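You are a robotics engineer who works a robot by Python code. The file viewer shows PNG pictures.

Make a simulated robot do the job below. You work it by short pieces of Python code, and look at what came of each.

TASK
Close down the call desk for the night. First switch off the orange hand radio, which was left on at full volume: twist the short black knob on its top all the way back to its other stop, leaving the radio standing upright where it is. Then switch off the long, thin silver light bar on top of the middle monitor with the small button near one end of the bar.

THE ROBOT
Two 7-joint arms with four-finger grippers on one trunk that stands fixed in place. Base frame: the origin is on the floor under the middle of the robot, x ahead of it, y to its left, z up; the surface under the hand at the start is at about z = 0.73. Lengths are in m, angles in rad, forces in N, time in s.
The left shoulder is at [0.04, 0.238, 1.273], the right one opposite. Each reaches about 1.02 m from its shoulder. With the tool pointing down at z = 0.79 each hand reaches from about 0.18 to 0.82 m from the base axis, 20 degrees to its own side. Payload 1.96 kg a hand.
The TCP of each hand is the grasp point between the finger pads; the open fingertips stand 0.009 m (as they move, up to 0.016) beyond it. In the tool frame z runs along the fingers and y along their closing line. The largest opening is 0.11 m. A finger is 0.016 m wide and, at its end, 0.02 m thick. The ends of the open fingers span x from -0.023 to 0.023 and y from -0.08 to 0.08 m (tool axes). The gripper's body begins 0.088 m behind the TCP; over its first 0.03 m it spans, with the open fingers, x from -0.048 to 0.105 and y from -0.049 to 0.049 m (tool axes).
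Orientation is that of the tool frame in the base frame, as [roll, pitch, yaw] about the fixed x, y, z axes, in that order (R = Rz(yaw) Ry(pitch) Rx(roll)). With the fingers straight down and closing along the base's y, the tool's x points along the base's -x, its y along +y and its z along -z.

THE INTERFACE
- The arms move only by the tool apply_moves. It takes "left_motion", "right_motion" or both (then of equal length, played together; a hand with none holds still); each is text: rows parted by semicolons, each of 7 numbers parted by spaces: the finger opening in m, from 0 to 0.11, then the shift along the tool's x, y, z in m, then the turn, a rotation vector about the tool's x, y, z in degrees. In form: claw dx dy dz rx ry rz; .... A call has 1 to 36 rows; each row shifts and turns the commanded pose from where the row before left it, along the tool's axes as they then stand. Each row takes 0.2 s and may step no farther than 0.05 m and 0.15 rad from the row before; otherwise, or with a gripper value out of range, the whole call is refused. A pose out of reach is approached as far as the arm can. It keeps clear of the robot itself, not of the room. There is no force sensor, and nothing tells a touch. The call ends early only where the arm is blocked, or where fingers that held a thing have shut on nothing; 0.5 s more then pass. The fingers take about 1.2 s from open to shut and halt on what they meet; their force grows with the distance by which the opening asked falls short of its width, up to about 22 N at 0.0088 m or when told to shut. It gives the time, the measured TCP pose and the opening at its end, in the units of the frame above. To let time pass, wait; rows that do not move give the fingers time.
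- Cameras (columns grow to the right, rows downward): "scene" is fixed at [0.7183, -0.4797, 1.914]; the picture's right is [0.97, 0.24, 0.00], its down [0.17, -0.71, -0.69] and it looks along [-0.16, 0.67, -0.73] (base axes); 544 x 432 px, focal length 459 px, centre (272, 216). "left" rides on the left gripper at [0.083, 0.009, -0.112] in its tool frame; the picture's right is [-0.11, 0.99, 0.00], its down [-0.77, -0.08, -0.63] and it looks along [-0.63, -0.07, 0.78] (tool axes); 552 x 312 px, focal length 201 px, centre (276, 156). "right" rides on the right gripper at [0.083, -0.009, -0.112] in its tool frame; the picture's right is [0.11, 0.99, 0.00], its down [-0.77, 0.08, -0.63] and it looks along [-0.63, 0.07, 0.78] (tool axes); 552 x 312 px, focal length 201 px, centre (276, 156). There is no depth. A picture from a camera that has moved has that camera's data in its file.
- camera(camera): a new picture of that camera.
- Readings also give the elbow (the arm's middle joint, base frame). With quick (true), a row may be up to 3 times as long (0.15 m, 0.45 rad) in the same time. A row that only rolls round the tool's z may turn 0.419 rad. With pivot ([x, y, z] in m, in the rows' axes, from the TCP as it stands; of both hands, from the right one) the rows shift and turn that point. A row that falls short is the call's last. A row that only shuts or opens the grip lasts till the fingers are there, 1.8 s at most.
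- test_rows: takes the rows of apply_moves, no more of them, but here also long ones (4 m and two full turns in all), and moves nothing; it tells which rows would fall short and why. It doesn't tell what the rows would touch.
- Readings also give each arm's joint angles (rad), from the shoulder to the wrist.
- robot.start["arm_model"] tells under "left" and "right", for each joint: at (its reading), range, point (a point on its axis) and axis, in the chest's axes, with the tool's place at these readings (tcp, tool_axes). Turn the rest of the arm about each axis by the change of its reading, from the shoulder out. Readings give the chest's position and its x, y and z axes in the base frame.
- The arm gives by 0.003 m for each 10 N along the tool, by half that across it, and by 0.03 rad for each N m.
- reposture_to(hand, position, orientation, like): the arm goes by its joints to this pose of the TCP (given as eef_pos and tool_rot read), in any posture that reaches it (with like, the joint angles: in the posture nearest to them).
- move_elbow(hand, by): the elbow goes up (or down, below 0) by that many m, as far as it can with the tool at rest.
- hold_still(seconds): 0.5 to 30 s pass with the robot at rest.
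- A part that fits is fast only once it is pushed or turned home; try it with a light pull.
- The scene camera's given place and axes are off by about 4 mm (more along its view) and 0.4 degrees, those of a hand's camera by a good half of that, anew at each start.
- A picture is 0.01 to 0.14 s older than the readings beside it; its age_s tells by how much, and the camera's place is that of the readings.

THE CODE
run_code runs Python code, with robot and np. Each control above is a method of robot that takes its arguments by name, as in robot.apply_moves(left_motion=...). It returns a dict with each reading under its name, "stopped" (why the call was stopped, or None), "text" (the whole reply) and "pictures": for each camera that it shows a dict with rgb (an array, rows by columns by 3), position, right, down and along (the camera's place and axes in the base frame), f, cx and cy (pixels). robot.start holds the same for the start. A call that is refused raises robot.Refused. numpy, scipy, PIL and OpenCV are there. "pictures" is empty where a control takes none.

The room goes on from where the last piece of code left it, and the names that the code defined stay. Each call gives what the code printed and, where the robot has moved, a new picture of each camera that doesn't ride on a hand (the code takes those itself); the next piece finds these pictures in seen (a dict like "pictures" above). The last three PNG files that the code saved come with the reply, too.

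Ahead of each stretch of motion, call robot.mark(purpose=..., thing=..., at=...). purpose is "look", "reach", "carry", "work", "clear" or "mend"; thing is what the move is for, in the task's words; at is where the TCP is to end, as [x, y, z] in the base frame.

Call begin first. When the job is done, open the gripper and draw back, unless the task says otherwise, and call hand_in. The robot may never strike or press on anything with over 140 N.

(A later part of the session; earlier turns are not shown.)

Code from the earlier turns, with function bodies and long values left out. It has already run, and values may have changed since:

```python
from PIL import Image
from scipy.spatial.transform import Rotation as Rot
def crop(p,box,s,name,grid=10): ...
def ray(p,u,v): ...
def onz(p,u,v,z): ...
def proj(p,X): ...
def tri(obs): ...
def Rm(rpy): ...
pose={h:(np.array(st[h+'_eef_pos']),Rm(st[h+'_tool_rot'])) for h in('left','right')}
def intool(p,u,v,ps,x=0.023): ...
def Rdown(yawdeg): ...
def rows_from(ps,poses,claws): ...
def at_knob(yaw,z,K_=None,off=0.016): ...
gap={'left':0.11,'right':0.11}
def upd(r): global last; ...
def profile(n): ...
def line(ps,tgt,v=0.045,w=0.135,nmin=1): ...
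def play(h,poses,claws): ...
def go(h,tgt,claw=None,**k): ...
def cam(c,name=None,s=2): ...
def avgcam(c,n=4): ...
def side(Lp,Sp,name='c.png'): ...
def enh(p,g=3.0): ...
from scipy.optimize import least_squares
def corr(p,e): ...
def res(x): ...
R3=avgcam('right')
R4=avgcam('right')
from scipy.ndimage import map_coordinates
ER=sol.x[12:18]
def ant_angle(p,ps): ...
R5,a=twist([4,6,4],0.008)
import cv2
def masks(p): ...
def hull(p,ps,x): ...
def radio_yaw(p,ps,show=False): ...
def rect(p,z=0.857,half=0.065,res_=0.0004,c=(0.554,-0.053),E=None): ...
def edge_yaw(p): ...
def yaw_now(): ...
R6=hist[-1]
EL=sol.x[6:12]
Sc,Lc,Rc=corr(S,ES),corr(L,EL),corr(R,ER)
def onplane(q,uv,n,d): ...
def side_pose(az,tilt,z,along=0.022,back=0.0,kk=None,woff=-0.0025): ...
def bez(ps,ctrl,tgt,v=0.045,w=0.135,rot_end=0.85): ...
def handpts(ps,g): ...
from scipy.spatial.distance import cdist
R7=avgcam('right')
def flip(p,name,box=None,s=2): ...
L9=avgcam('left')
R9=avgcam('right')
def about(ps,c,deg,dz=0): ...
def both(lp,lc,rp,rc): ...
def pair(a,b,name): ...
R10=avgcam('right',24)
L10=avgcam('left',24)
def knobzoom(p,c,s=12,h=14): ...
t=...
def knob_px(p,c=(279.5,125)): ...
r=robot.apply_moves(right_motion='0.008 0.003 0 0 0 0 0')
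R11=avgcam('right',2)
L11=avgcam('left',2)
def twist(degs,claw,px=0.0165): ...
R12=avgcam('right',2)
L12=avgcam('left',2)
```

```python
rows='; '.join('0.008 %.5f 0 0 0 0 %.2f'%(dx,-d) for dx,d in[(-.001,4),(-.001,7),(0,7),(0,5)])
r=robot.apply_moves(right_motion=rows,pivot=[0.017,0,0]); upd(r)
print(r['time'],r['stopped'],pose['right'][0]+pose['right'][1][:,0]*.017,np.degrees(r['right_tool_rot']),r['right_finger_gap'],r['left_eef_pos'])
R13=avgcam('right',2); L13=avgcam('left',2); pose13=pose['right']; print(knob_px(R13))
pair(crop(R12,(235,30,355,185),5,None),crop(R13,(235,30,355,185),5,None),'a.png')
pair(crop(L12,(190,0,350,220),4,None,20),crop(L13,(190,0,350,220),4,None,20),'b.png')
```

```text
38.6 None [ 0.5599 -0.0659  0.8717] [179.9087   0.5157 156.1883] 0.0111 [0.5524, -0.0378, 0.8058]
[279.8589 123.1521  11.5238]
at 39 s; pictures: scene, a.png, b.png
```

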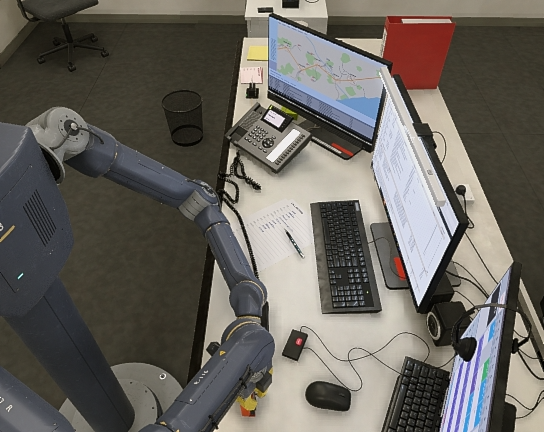

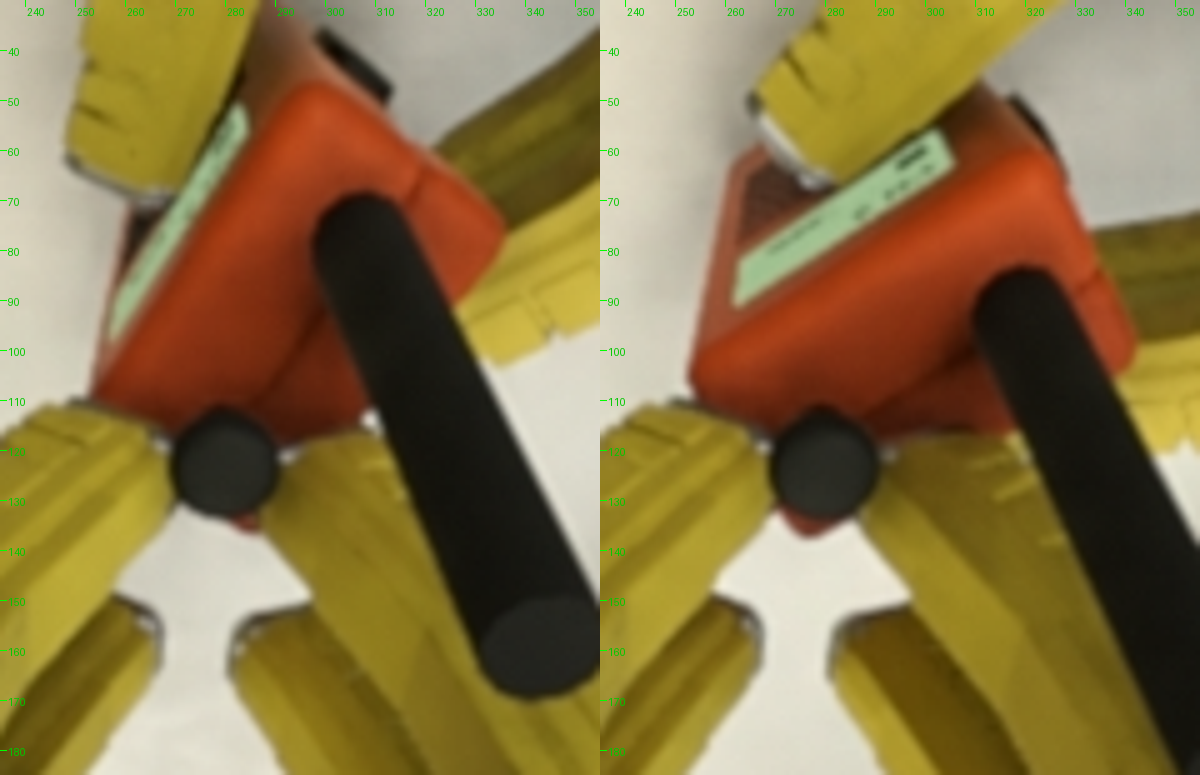

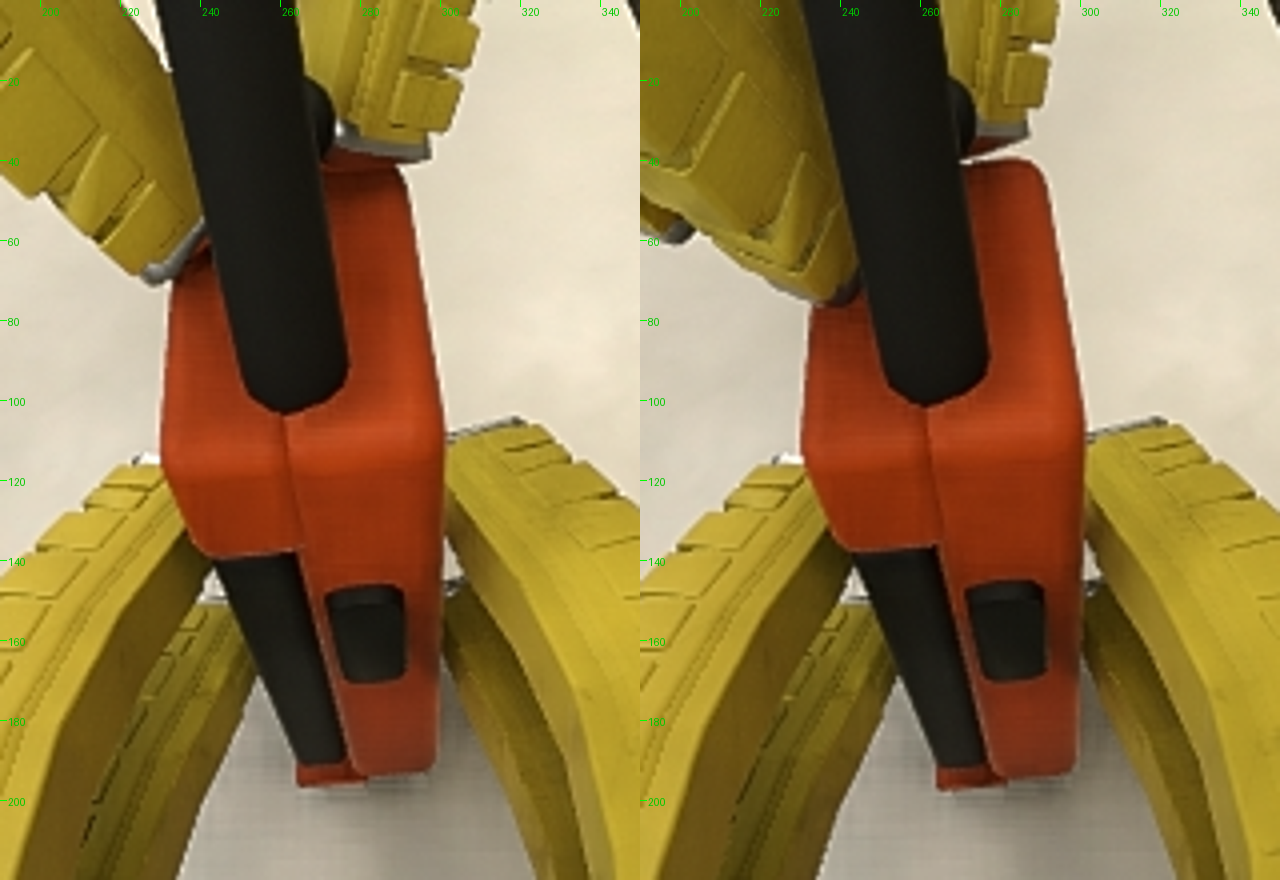

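```python
def knob_world(p,z=0.8705):
    c=knob_px(p); return onz(corr(p,ER),c[0],c[1],z)
for p in(R3,R10,R11,R12,R13): print(knob_world(p))
K=np.array([0.5585,-0.0658,0.8705])
def arc_to(yaw1,z,off,n=None):
    p0,R0=pose['right']; y0=yaw_now(); n=n or int(abs(yaw1-y0)/7.8+4)
    q0,Q0=at_knob(y0,z,off=off); dp=p0-q0; dR=Rot.from_matrix(Q0.T@R0).as_rotvec(); out=[]
    for t in profile(n):
        q_,Q_=at_knob(y0+t*(yaw1-y0),z,off=off); b=max(0,1-2*t)
        out.append((q_+dp*b,Q_@Rot.from_rotvec(dR*b).as_matrix()))
    return out
robot.mark(purpose='reach',thing='black knob of the orange hand radio, for the next stroke',at=[float(x) for x in at_knob(49,0.872)[0]])
ps_=[pose['right']]+arc_to(49,0.872,0.0158)
r=play('right',ps_,[0.023]*len(ps_))
R14=avgcam('right',2); L14=avgcam('left',2); print(knob_px(R14),knob_world(R14),at_knob(49,.872,off=.0158)[0])
pair(crop(R14,(200,30,340,195),5,None),crop(L14,(190,0,350,206),4,None,20),'a.png')
```

```text
[ 0.5574 -0.066   0.8705]
[ 0.5603 -0.0647  0.8705]
[ 0.559  -0.0637  0.8705]
[ 0.558  -0.0637  0.8705]
[ 0.5593 -0.0661  0.8705]
t 43.3 stopped None [0.5473, -0.0786, 0.8715] [-179.5    0.1   48.9] 0.0246 [1.164, 0.445, -1.459, 1.747, -2.543, 1.902, -0.183] []
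[282.0524 126.8704  10.9944] [ 0.5607 -0.067   0.8705] [ 0.5481 -0.0777  0.872 ]
at 44 s; pictures: scene, a.png
```

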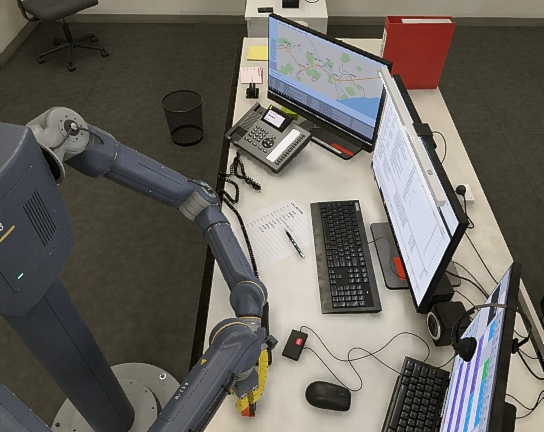

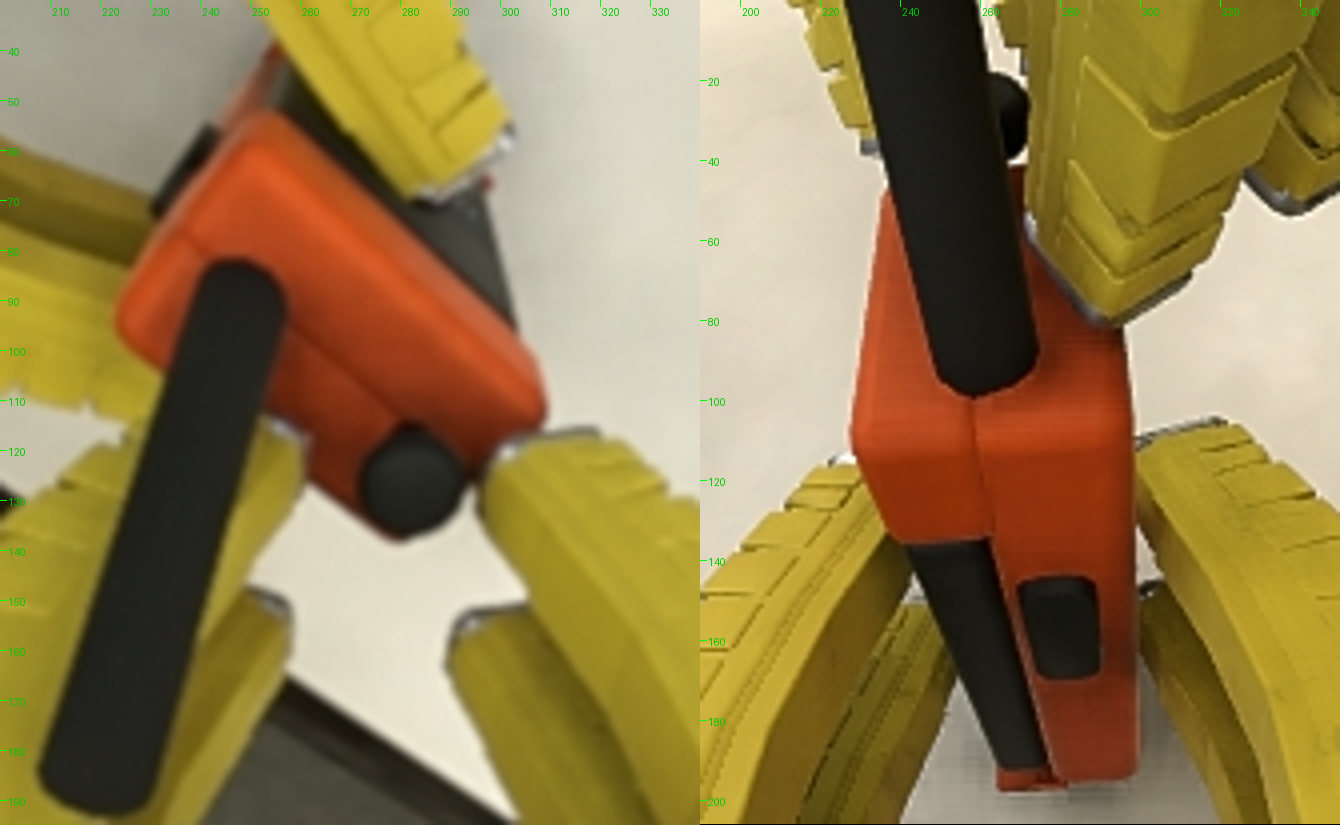

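```python
K=np.array([0.5606,-0.0668,0.8705])
r=robot.apply_moves(right_motion='0.018 0.0005 0.0022 0 0 0 0; 0.008 0 0 0 0 0 0'); upd(r); gap['right']=0.008
R15=avgcam('right',2); L15=avgcam('left',1); c=knob_px(R15); print(r['right_eef_pos'],r['right_finger_gap'],c,knob_world(R15))
off=float((knob_world(R15)-pose['right'][0])@pose['right'][1][:,0]); print(off)
if 0.0105<r['right_finger_gap']<0.015 and 0.013<off<0.0185:
    robot.mark(purpose='work',thing='black knob of the orange hand radio',at=[float(x) for x in at_knob(156,0.872)[0]])
    ps_=arc_to(156,pose['right'][0][2],off)
    r=play('right',ps_,[0.008]*len(ps_))
R16=avgcam('right',2); L16=avgcam('left',2); print(knob_px(R16),knob_world(R16))
pair(crop(R15,(205,30,325,185),5,None),crop(R16,(235,30,355,185),5,None),'a.png')
pair(crop(L15,(190,0,350,220),4,None,20),crop(L16,(190,0,350,220),4,None,20),'b.png')
```

```text
[0.5487, -0.0798, 0.8719] 0.0133 [278.6777 127.3641  11.2677] [ 0.5605 -0.0657  0.8705]
0.018352301861869726
t 51.0 stopped None [0.5758, -0.0744, 0.8716] [-179.9    0.1  155.9] 0.0122 [1.4, 0.4, -1.784, 1.648, -2.215, 1.559, -1.89] []
[279.0263 126.4734  11.2886] [ 0.5635 -0.0671  0.8705]
at 51 s; pictures: scene, a.png, b.png
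```

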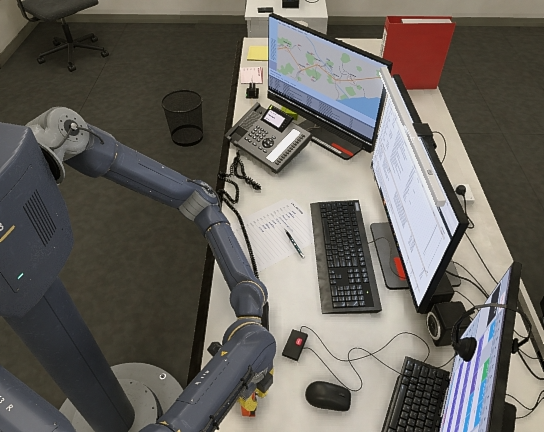

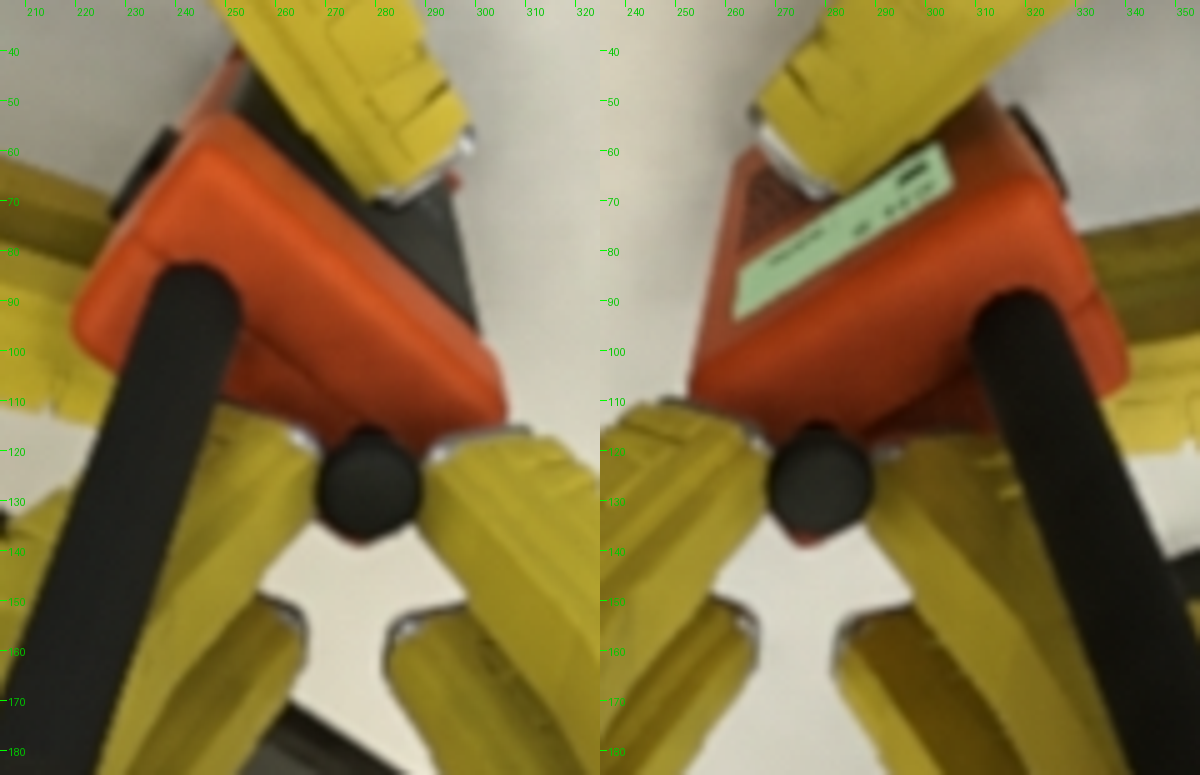

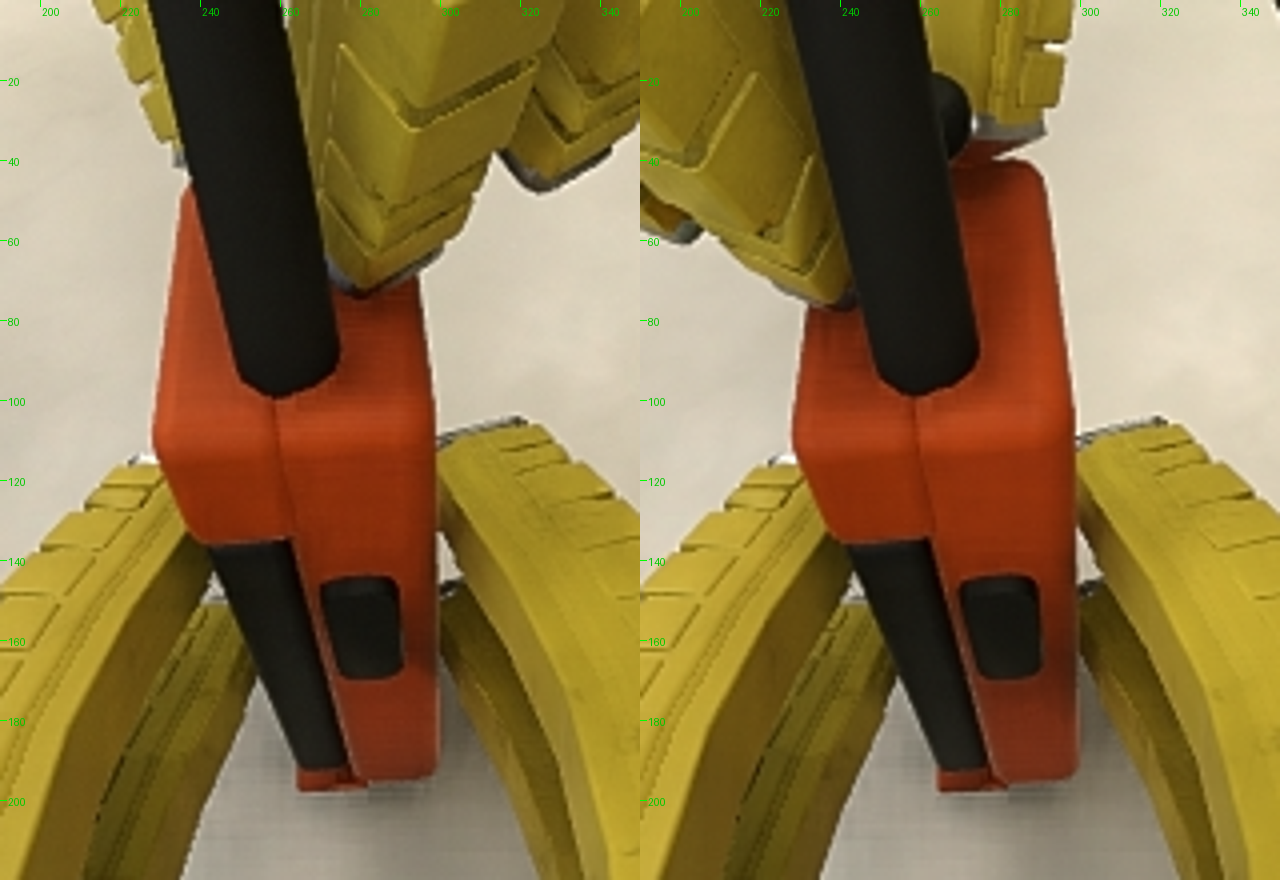

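```python
def regrip(yaw=49):
    robot.mark(purpose='reach',thing='black knob of the orange hand radio, for the next stroke',at=[float(x) for x in at_knob(yaw,0.872)[0]])
    ps_=[pose['right']]+arc_to(yaw,0.8718,0.0162)
    play('right',ps_,[0.023]*len(ps_))
    p=avgcam('right',1); c=knob_px(p); du=(c[0]-278.7)*0.00065; dv=(c[1]-127.2)*0.00075
    dx=float(np.clip(-dv+0.11*du,-.003,.002)); dy=float(np.clip(du+0.11*dv,-.004,.004)); print(c,knob_world(p),dx,dy)
    rows='0.008 0 0 0 0 0 0'
    if np.hypot(dx,dy)>0.0009: rows='0.018 %.5f %.5f 0 0 0 0; '%(dx,dy)+rows
    r=robot.apply_moves(right_motion=rows); upd(r); gap['right']=0.008
    p=avgcam('right',2); c=knob_px(p); print(r['right_eef_pos'],r['right_finger_gap'],c,knob_world(p))
    return p,c,r
K=np.array([0.561,-0.0666,0.8705])
R17,c,r=regrip(); L17=avgcam('left',1)
if 0.0105<r['right_finger_gap']<0.015 and 124<c[1]<131:
    robot.mark(purpose='work',thing='black knob of the orange hand radio',at=[float(x) for x in at_knob(133,0.872)[0]])
    twist(np.diff(np.r_[0,profile(14)])*(133-yaw_now()),0.008,0.0163)
R18=avgcam('right',2); L18=avgcam('left',2); print(knob_px(R18),knob_world(R18))
pair(crop(R17,(205,30,325,185),5,None),crop(R18,(235,30,355,185),5,None),'a.png')
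pair(crop(L17,(190,0,350,220),4,None,20),crop(L18,(190,0,350,220),4,None,20),'b.png')
```

```text
t 55.6 stopped None [0.5514, -0.0785, 0.8727] [-179.9   -0.3   48.7] 0.0245 [1.171, 0.445, -1.466, 1.74, -2.543, 1.89, -0.178] []
[275.8805 128.9864  10.9068] [ 0.5599 -0.0665  0.8705] -0.0015413984423613028 -0.0016853045609954034
[0.5492, -0.0782, 0.8725] 0.0134 [278.456  127.9435  11.3016] [ 0.5602 -0.0658  0.8705]
t 60.1 None pivot [ 0.5612 -0.0656  0.8718] [179.7  -0.1 133.3] 0.0123 left [0.5522, -0.0367, 0.8054] 0.0323
[279.5595 125.4413  11.3241] [ 0.5603 -0.0658  0.8705]
at 60 s; pictures: scene, a.png, b.png
```

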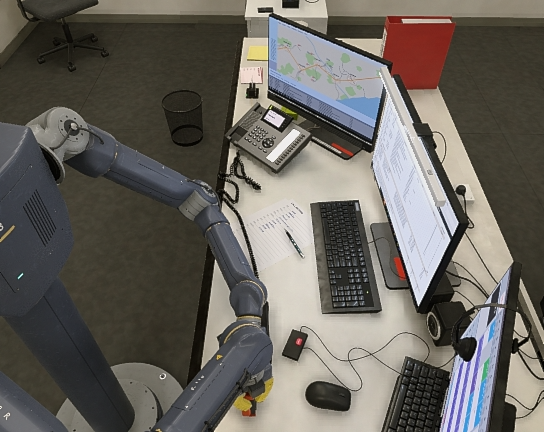

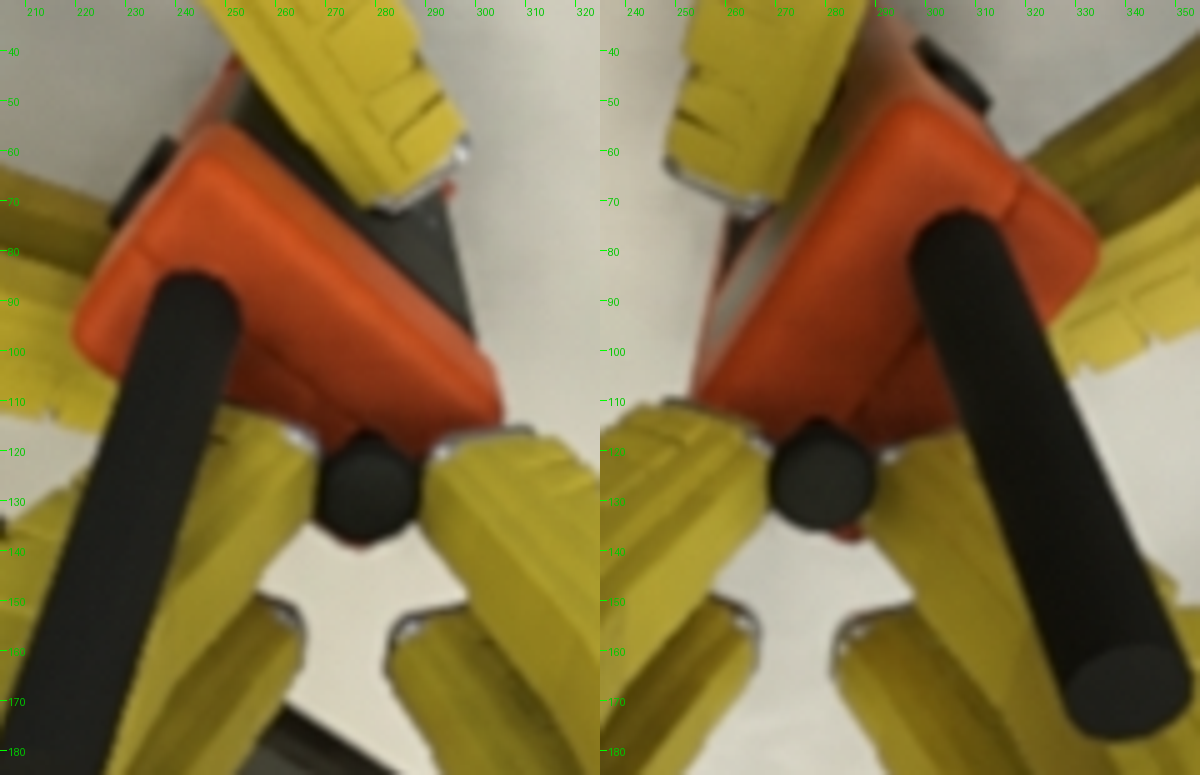

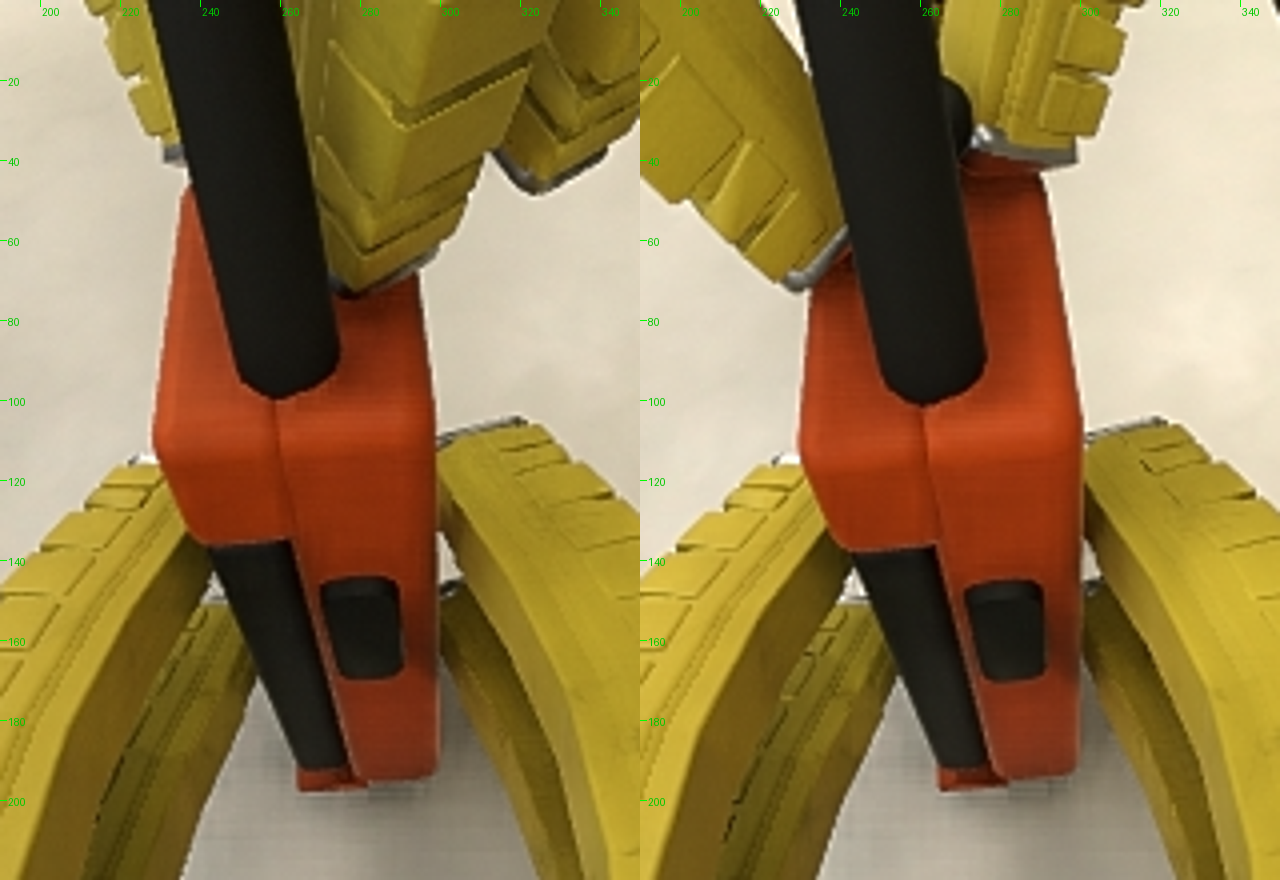

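```python
robot.mark(purpose='work',thing='black knob of the orange hand radio, home to its stop',at=[float(x) for x in at_knob(157,0.872)[0]])
twist([4,7.5,7.5,5],0.008,0.0168)
R19=avgcam('right',2); L19=avgcam('left',2); print(knob_px(R19),knob_world(R19))
pair(crop(R16,(235,30,355,185),5,None),crop(R19,(235,30,355,185),5,None),'a.png')
pair(crop(L18,(190,0,350,220),4,None,20),crop(L19,(190,0,350,220),4,None,20),'b.png')
def edge_u(p,v,u0,u1):
    a=p['rgb'][v-1:v+2,u0:u1].astype(float).mean(0)[:,1]; d=np.abs(np.diff(a)); i=d.argmax(); s=slice(max(i-1,0),i+2)
    return u0+1+(np.arange(len(d))[s]*d[s]).sum()/d[s].sum()
for nm,p in dict(L9=L9,L10=L10,L11=L11,L12=L12,L13=L13,L14=L14,L16=L16,L18=L18,L19=L19).items():
    print(nm,np.round([edge_u(p,52,286,298),edge_u(p,95,292,306),edge_u(p,95,224,238),edge_u(p,188,258,268),edge_u(p,188,294,303)],2))
```

```text
t 61.6 None pivot [ 0.5599 -0.065   0.8718] [180.    0.  157.2] 0.0125 left [0.5525, -0.0385, 0.8059] 0.0323
[279.2023 125.7642  11.3058] [ 0.5622 -0.0667  0.8705]
L9 [296.53 298.66 230.09 263.27 298.89]
L10 [292.85 298.88 230.29 263.44 298.86]
L11 [292.94 298.88 230.12 263.73 298.92]
L12 [292.93 299.83 231.1  263.36 298.88]
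L13 [292.94 299.9  231.1  263.24 298.98]
L14 [292.05 297.62 229.2  263.29 298.92]
L16 [292.24 297.89 229.23 263.26 299.19]
L18 [292.27 299.07 230.85 263.46 298.96]
L19 [292.27 298.85 230.14 263.63 298.91]
at 62 s; pictures: scene, a.png, b.png
```

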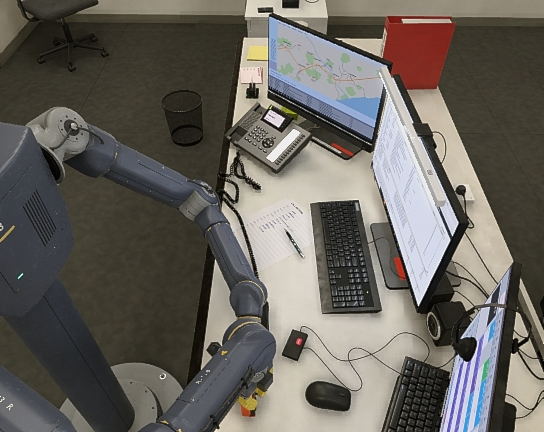

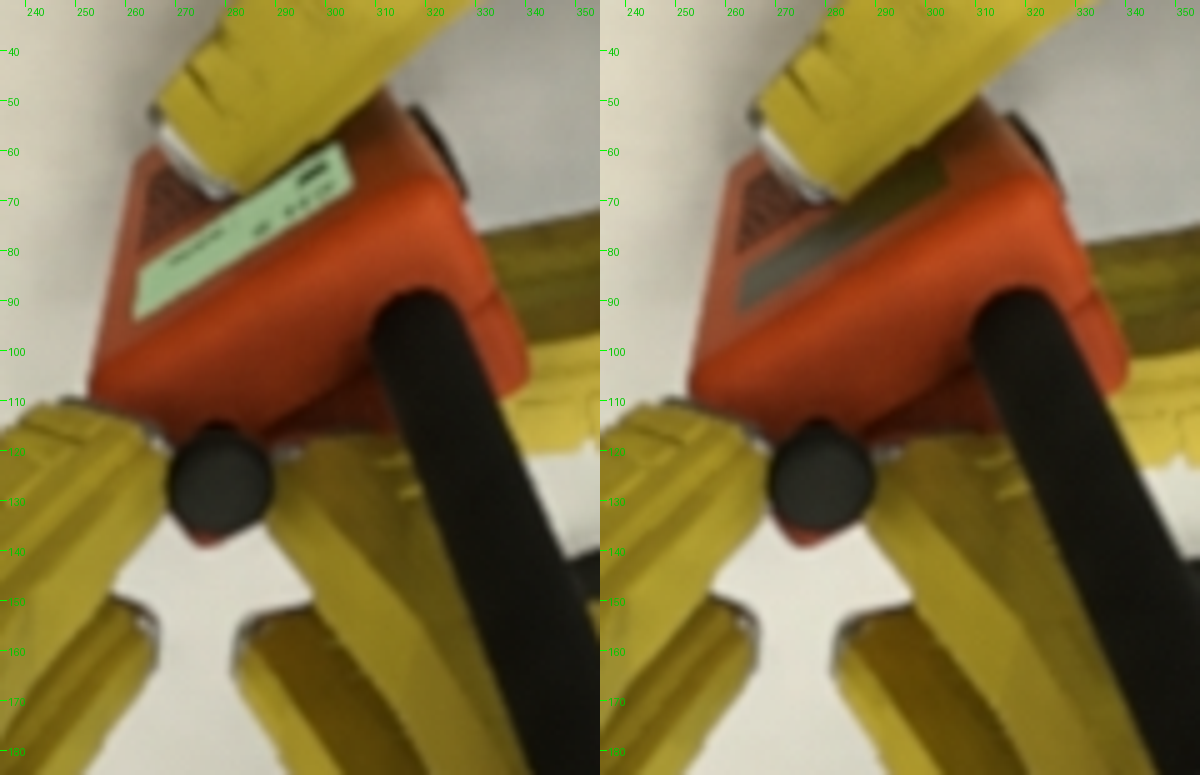

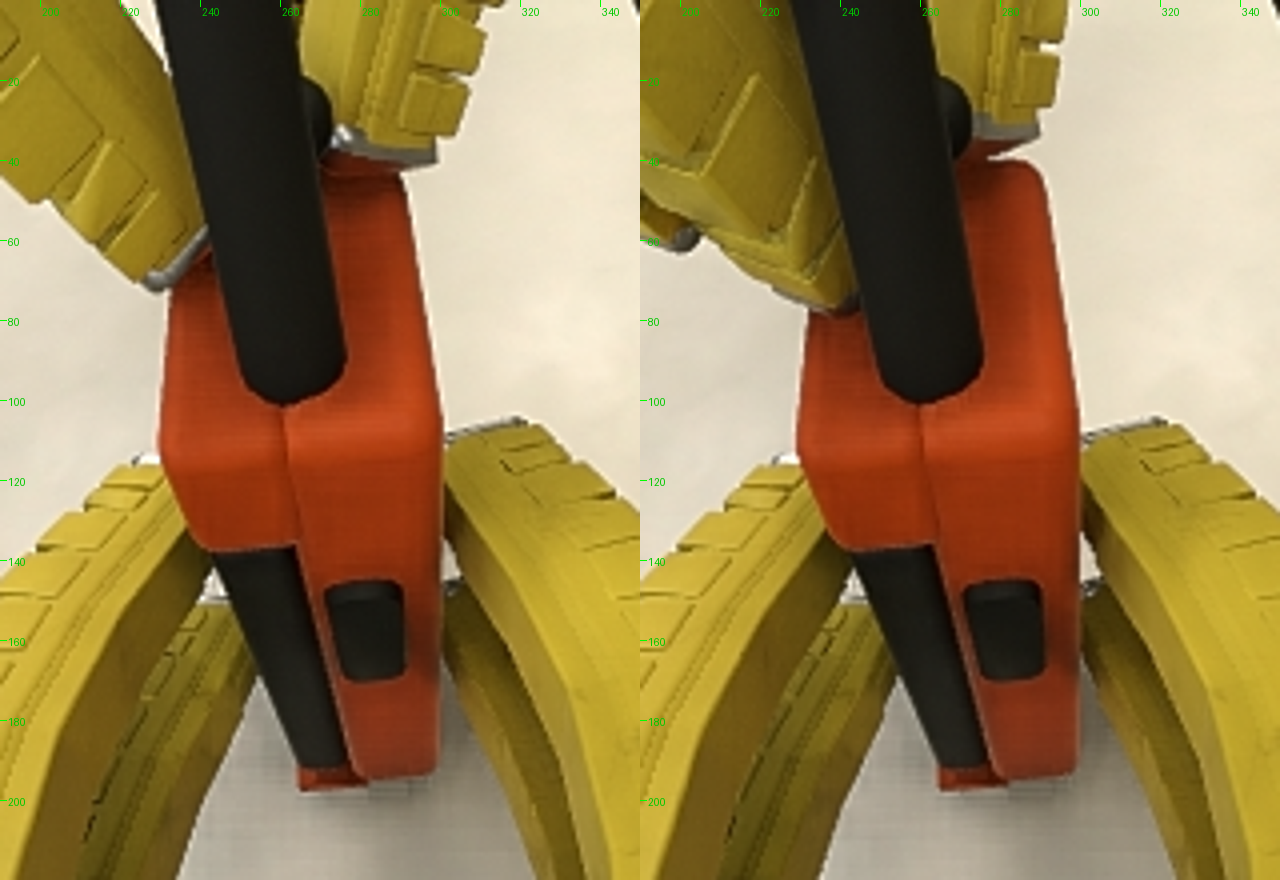

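```python
print('button',tri([(Sc,429.7,171.6),(Lc,328,230.3)]))
Bt=tri([(Sc,429.7,171.6),(Lc,328,230.3)])[0]
def press_rot(lean=35,az=10,rho=25):
    l,a,r_=np.radians([lean,az,rho]); Z=np.array([np.sin(l)*np.cos(a),np.sin(l)*np.sin(a),-np.cos(l)]); X0=np.array([-np.cos(l)*np.cos(a),-np.cos(l)*np.sin(a),-np.sin(l)]); Y0=np.cross(Z,X0)
    X=X0*np.cos(r_)+Y0*np.sin(r_); return np.c_[X,np.cross(Z,X),Z]
pl,Rl=pose['left']; pr,Rr=pose['right']
def plan(rho):
    Q=press_rot(rho=rho); tip=np.array([0.022,-np.sign(rho)*0.015,0.010])
    hover=(Bt+np.array([-0.004,0,0.055])-Q@tip,Q)
    lp=[(pl,Rl)]+[(pl-Rl[:,2]*d,Rl) for d in(0.006,0.02,0.04,0.065)]
    rp=[(pr,Rr)]+[(pr+np.array([0,0,d]),Rr) for d in(0.008,0.025,0.055,0.095)]
    b,f=bez(lp[-1],[lp[-1][0]-Rl[:,2]*0.16,hover[0]+np.array([-0.30,-0.05,0.04])],hover,rot_end=0.95)
    n=len(b)
    end=np.array([0.56,-0.21,1.05]); c1=rp[-1][0]+np.array([0,0,0.075])
    tt=np.minimum(1,np.arange(1,n+1)/8.); tt=1-(1-tt)**1.6
    rb=[((1-t)**2*rp[-1][0]+2*t*(1-t)*c1+t*t*end,Rr) for t in tt]
    lc=[0.052]*5+[float(0.052*(1-min(1,x/0.7))) for x in f]; rc=[0.024]*5+[float(0.024+t*(0.11-0.024)) for t in tt]
    return lp+b,lc,rp+rb,rc,hover,tip
for rho in(25,-25):
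    lp,lc,rp,rc,hover,tip=plan(rho); print(rho,len(lp),np.degrees(Rot.from_matrix(Rl.T@hover[1]).magnitude()))
    print(robot.test_rows(left_motion=rows_from(pose['left'],lp,lc),right_motion=rows_from(pose['right'],rp,rc))['text'])
lp,lc,rp,rc,hover,tip=plan(25)
radio=np.array([[0.553,-0.037,z] for z in np.linspace(.74,.945,20)]+[[0.551,-0.026,z] for z in np.linspace(.74,.86,10)])
bar=np.array([np.array([.90,.277,1.232])+t*np.array([-.158,.534,0]) for t in np.linspace(0,1,60)])
for a,b,c,d in zip(lp,lc,rp,rc):
    H=handpts(a,b); print(a[0],'hands %.3f radio %.3f bar %.3f zmin %.3f'%(cdist(H,handpts(c,d)).min(),cdist(H,radio).min(),cdist(H,bar).min(),H[:,2].min()))
```

```text
button (array([0.8805, 0.3661, 1.2318]), [array([-0.5,  0.9]), array([0.4, 0.5])])
25 29 150.4556900092825
left hand would fall short: row 24, 25, 26, 27, 28, 29 (row 24: joint 7 at its end (1 is at the shoulder); short by 0.019 m and 0.07 rad; another posture of the arm reaches the last pose)
-25 26 112.36412485287623
every row is in reach
[ 0.5525 -0.0385  0.8059] hands 0.037 radio 0.046 bar 0.477 zmin 0.780
[ 0.5511 -0.033   0.8079] hands 0.044 radio 0.046 bar 0.475 zmin 0.782
[ 0.5479 -0.0203  0.8127] hands 0.059 radio 0.046 bar 0.472 zmin 0.787
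[ 0.5433 -0.002   0.8194] hands 0.084 radio 0.047 bar 0.467 zmin 0.793
[0.5375 0.0208 0.8279] hands 0.120 radio 0.055 bar 0.461 zmin 0.802
[0.5355 0.0292 0.8314] hands 0.131 radio 0.058 bar 0.453 zmin 0.804
[0.5326 0.0451 0.8405] hands 0.151 radio 0.067 bar 0.437 zmin 0.812
[0.5302 0.0671 0.8576] hands 0.170 radio 0.083 bar 0.411 zmin 0.826
[0.53   0.0932 0.8841] hands 0.183 radio 0.110 bar 0.378 zmin 0.850
[0.5324 0.1167 0.9129] hands 0.202 radio 0.129 bar 0.343 zmin 0.877
[0.5369 0.1383 0.943 ] hands 0.226 radio 0.147 bar 0.312 zmin 0.907
[0.5432 0.1584 0.9737] hands 0.251 radio 0.170 bar 0.289 zmin 0.937
[0.5512 0.1773 1.0047] hands 0.272 radio 0.195 bar 0.267 zmin 0.969
[0.5608 0.1954 1.0359] hands 0.288 radio 0.222 bar 0.256 zmin 1.002
[0.5721 0.2127 1.0669] hands 0.307 radio 0.251 bar 0.253 zmin 1.035
[0.585  0.2294 1.0976] hands 0.328 radio 0.280 bar 0.242 zmin 1.068
[0.5997 0.2455 1.1278] hands 0.351 radio 0.311 bar 0.232 zmin 1.102
[0.6164 0.261  1.1572] hands 0.375 radio 0.341 bar 0.220 zmin 1.134
[0.6351 0.2761 1.1856] hands 0.398 radio 0.372 bar 0.213 zmin 1.166
[0.6562 0.2907 1.2127] hands 0.411 radio 0.404 bar 0.205 zmin 1.192
[0.6797 0.3048 1.2378] hands 0.423 radio 0.435 bar 0.178 zmin 1.217
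[0.706  0.3183 1.2605] hands 0.437 radio 0.466 bar 0.148 zmin 1.240
[0.7351 0.3309 1.2801] hands 0.453 radio 0.496 bar 0.121 zmin 1.259
[0.7668 0.3426 1.2956] hands 0.469 radio 0.525 bar 0.100 zmin 1.275
[0.8009 0.3531 1.3063] hands 0.482 radio 0.553 bar 0.087 zmin 1.283
[0.8366 0.3622 1.3117] hands 0.492 radio 0.579 bar 0.073 zmin 1.286
[0.8639 0.3681 1.3123] hands 0.500 radio 0.591 bar 0.060 zmin 1.285
[0.8821 0.3715 1.3111] hands 0.508 radio 0.598 bar 0.053 zmin 1.284
[0.8913 0.373  1.31  ] hands 0.512 radio 0.601 bar 0.051 zmin 1.283
at 64 s; pictures: scene
```

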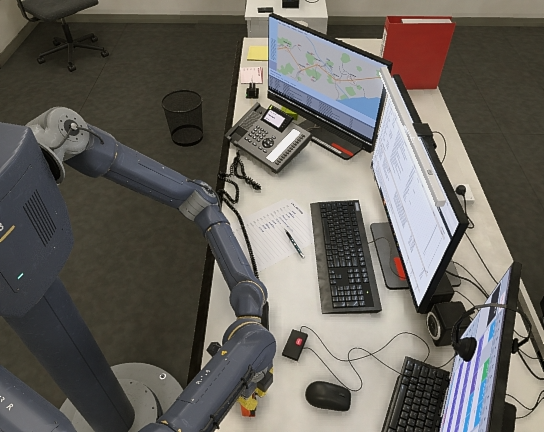

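```python
lp,lc,rp,rc,hover,tip=plan(-30)
n=len(lp)-5; end=np.array([0.52,-0.20,1.05]); s0=rp[4][0]; c1=s0+np.array([0,0,0.075])
tt=np.minimum(1,np.arange(1,n+1)/8.); tt=1-(1-tt)**1.6
rp=rp[:5]+[((1-t)**2*s0+2*t*(1-t)*c1+t*t*end,Rr) for t in tt]
txt=robot.test_rows(left_motion=rows_from(pose['left'],lp+[(hover[0]-[0,0,.07],hover[1])],lc+[0]),right_motion=rows_from(pose['right'],rp+[rp[-1]],rc+[.11]))['text']; print(txt)
print(min(cdist(handpts(a,b),handpts(c,d)).min() for a,b,c,d in zip(lp[4:],lc[4:],rp[4:],rc[4:])),min(cdist(handpts(a,b),radio).min() for a,b in zip(lp,lc)),min(cdist(handpts(a,b),bar).min() for a,b in zip(lp,lc)))
print(max(np.linalg.norm(a[0]-b[0]) for a,b in zip(rp,rp[1:])))
robot.mark(purpose='clear',thing='orange hand radio',at=[float(x) for x in rp[4][0]])
r=both(lp[:5],lc[:5],rp[:5],rc[:5])
R20=avgcam('right',2); L20=avgcam('left',2)
pair(crop(R20,(215,0,355,170),5,None),crop(L20,(190,0,350,212),4,None,20),'a.png'); print(edge_yaw(R20))
```

```text
every row is in reach
0.1199448838134082 0.046285978897017785 0.05074977604866336
0.039999999999999925
left 68.0 None [0.5374, 0.0208, 0.8311] [-178.9  -70.1  -77.1] 0.0536
right 68.0 None [0.5763, -0.0715, 0.9685] [179.9  -0.1 157.2] 0.0261
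102.75
at 68 s; pictures: scene, a.png
```

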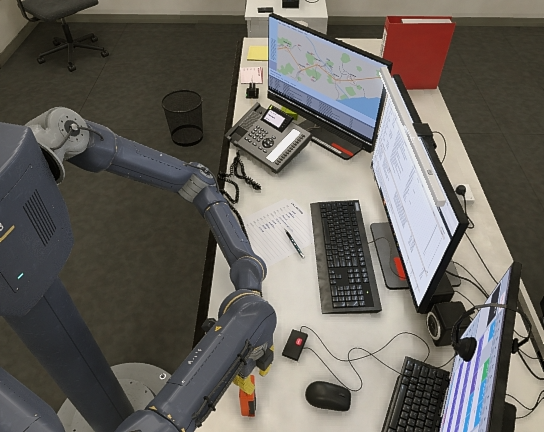

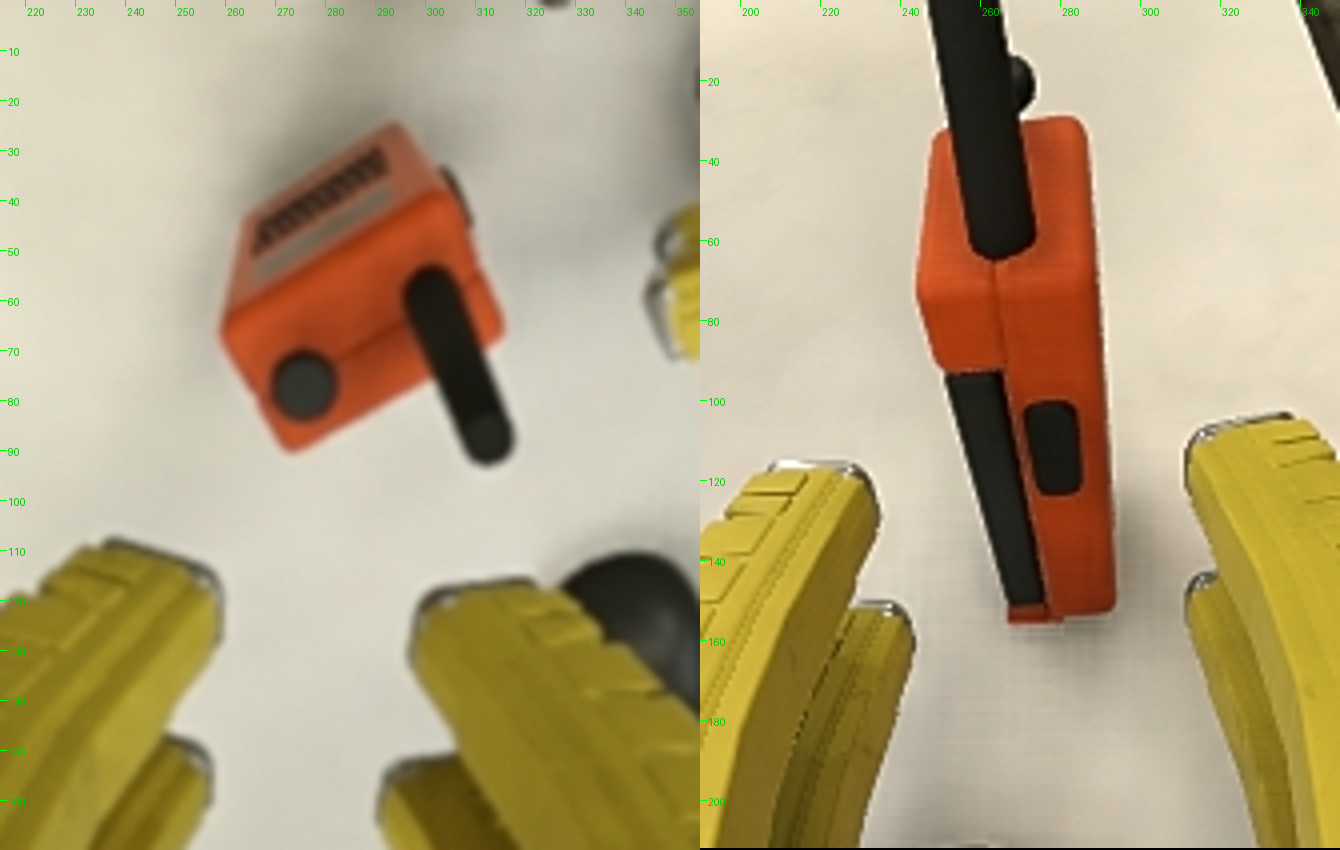

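```python
robot.mark(purpose='reach',thing='small button of the silver light bar',at=[float(x) for x in Bt-hover[1]@tip])
r=both(lp[5:],lc[5:],rp[5:],rc[5:]); print(hover[0],r['left_joint angles'],r['left_elbow'])
L21=avgcam('left',3); S21=avgcam('scene',3); R21=avgcam('right',2); poseL21=pose['left']
crop(L21,(0,0,552,312),2,'a.png',50); crop(S21,(350,80,480,220),6,'b.png'); crop(R21,(0,0,552,312),2,'c.png',50)
print(proj(corr(L21,EL),Bt))
```

```text
left 72.6 None [0.8938, 0.3671, 1.3065] [-160.9   29.3 -135. ] 0.0001
right 72.6 None [0.5183, -0.2001, 1.0493] [-180.     0.1  157.4] 0.1099
[0.8926 0.3669 1.3102] [1.876, 0.419, -1.609, 0.644, -2.155, 1.534, -2.658] [0.4392, 0.3891, 1.3972]
[308.0916  53.7095]
at 73 s; pictures: scene, a.png, b.png, c.png
```

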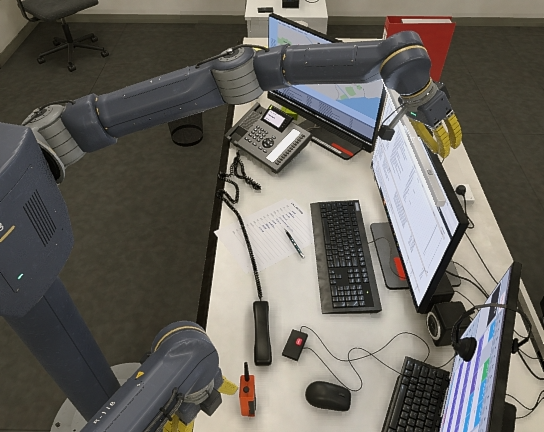

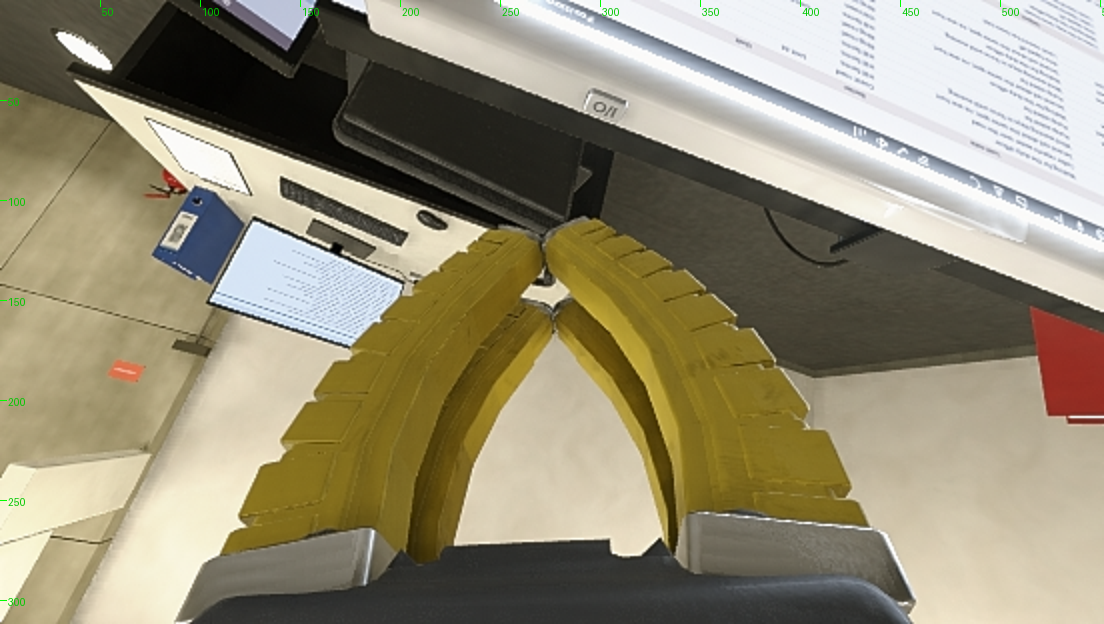

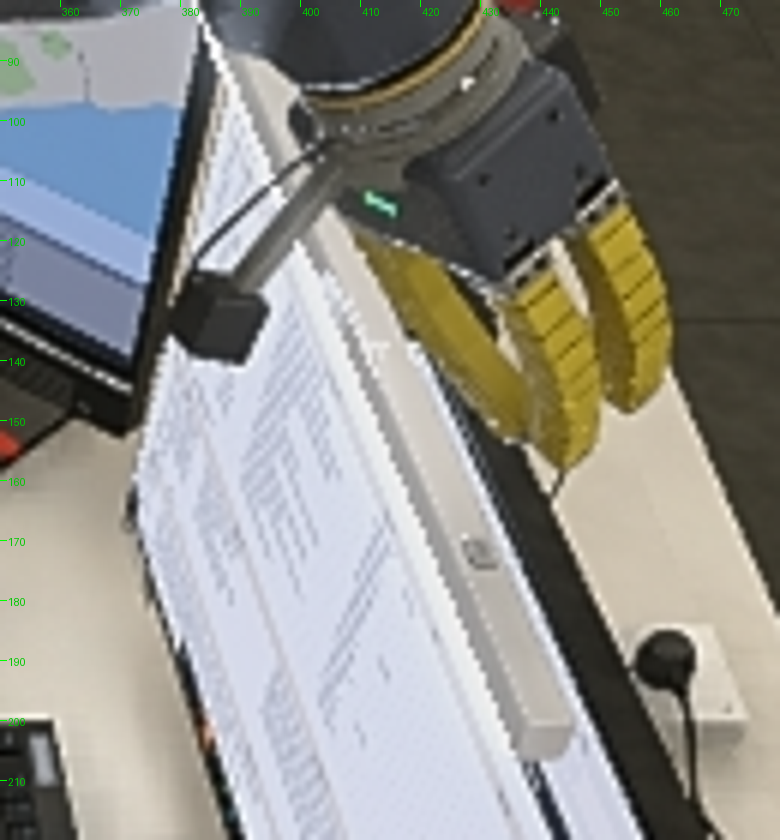

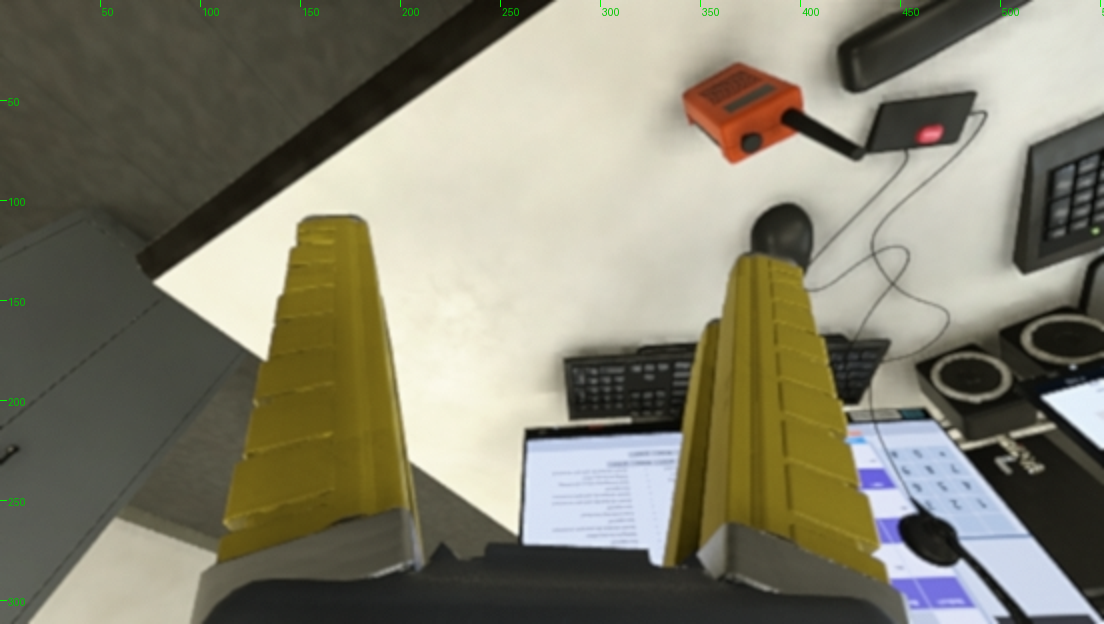

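```python
crop(L21,(250,20,340,135),9,'a.png'); crop(S21,(415,138,460,183),20,'b.png',5)
crop(L21,(280,35,325,70),22,'c.png',5)
```

```text
at 73 s; pictures: a.png, b.png, c.png
```

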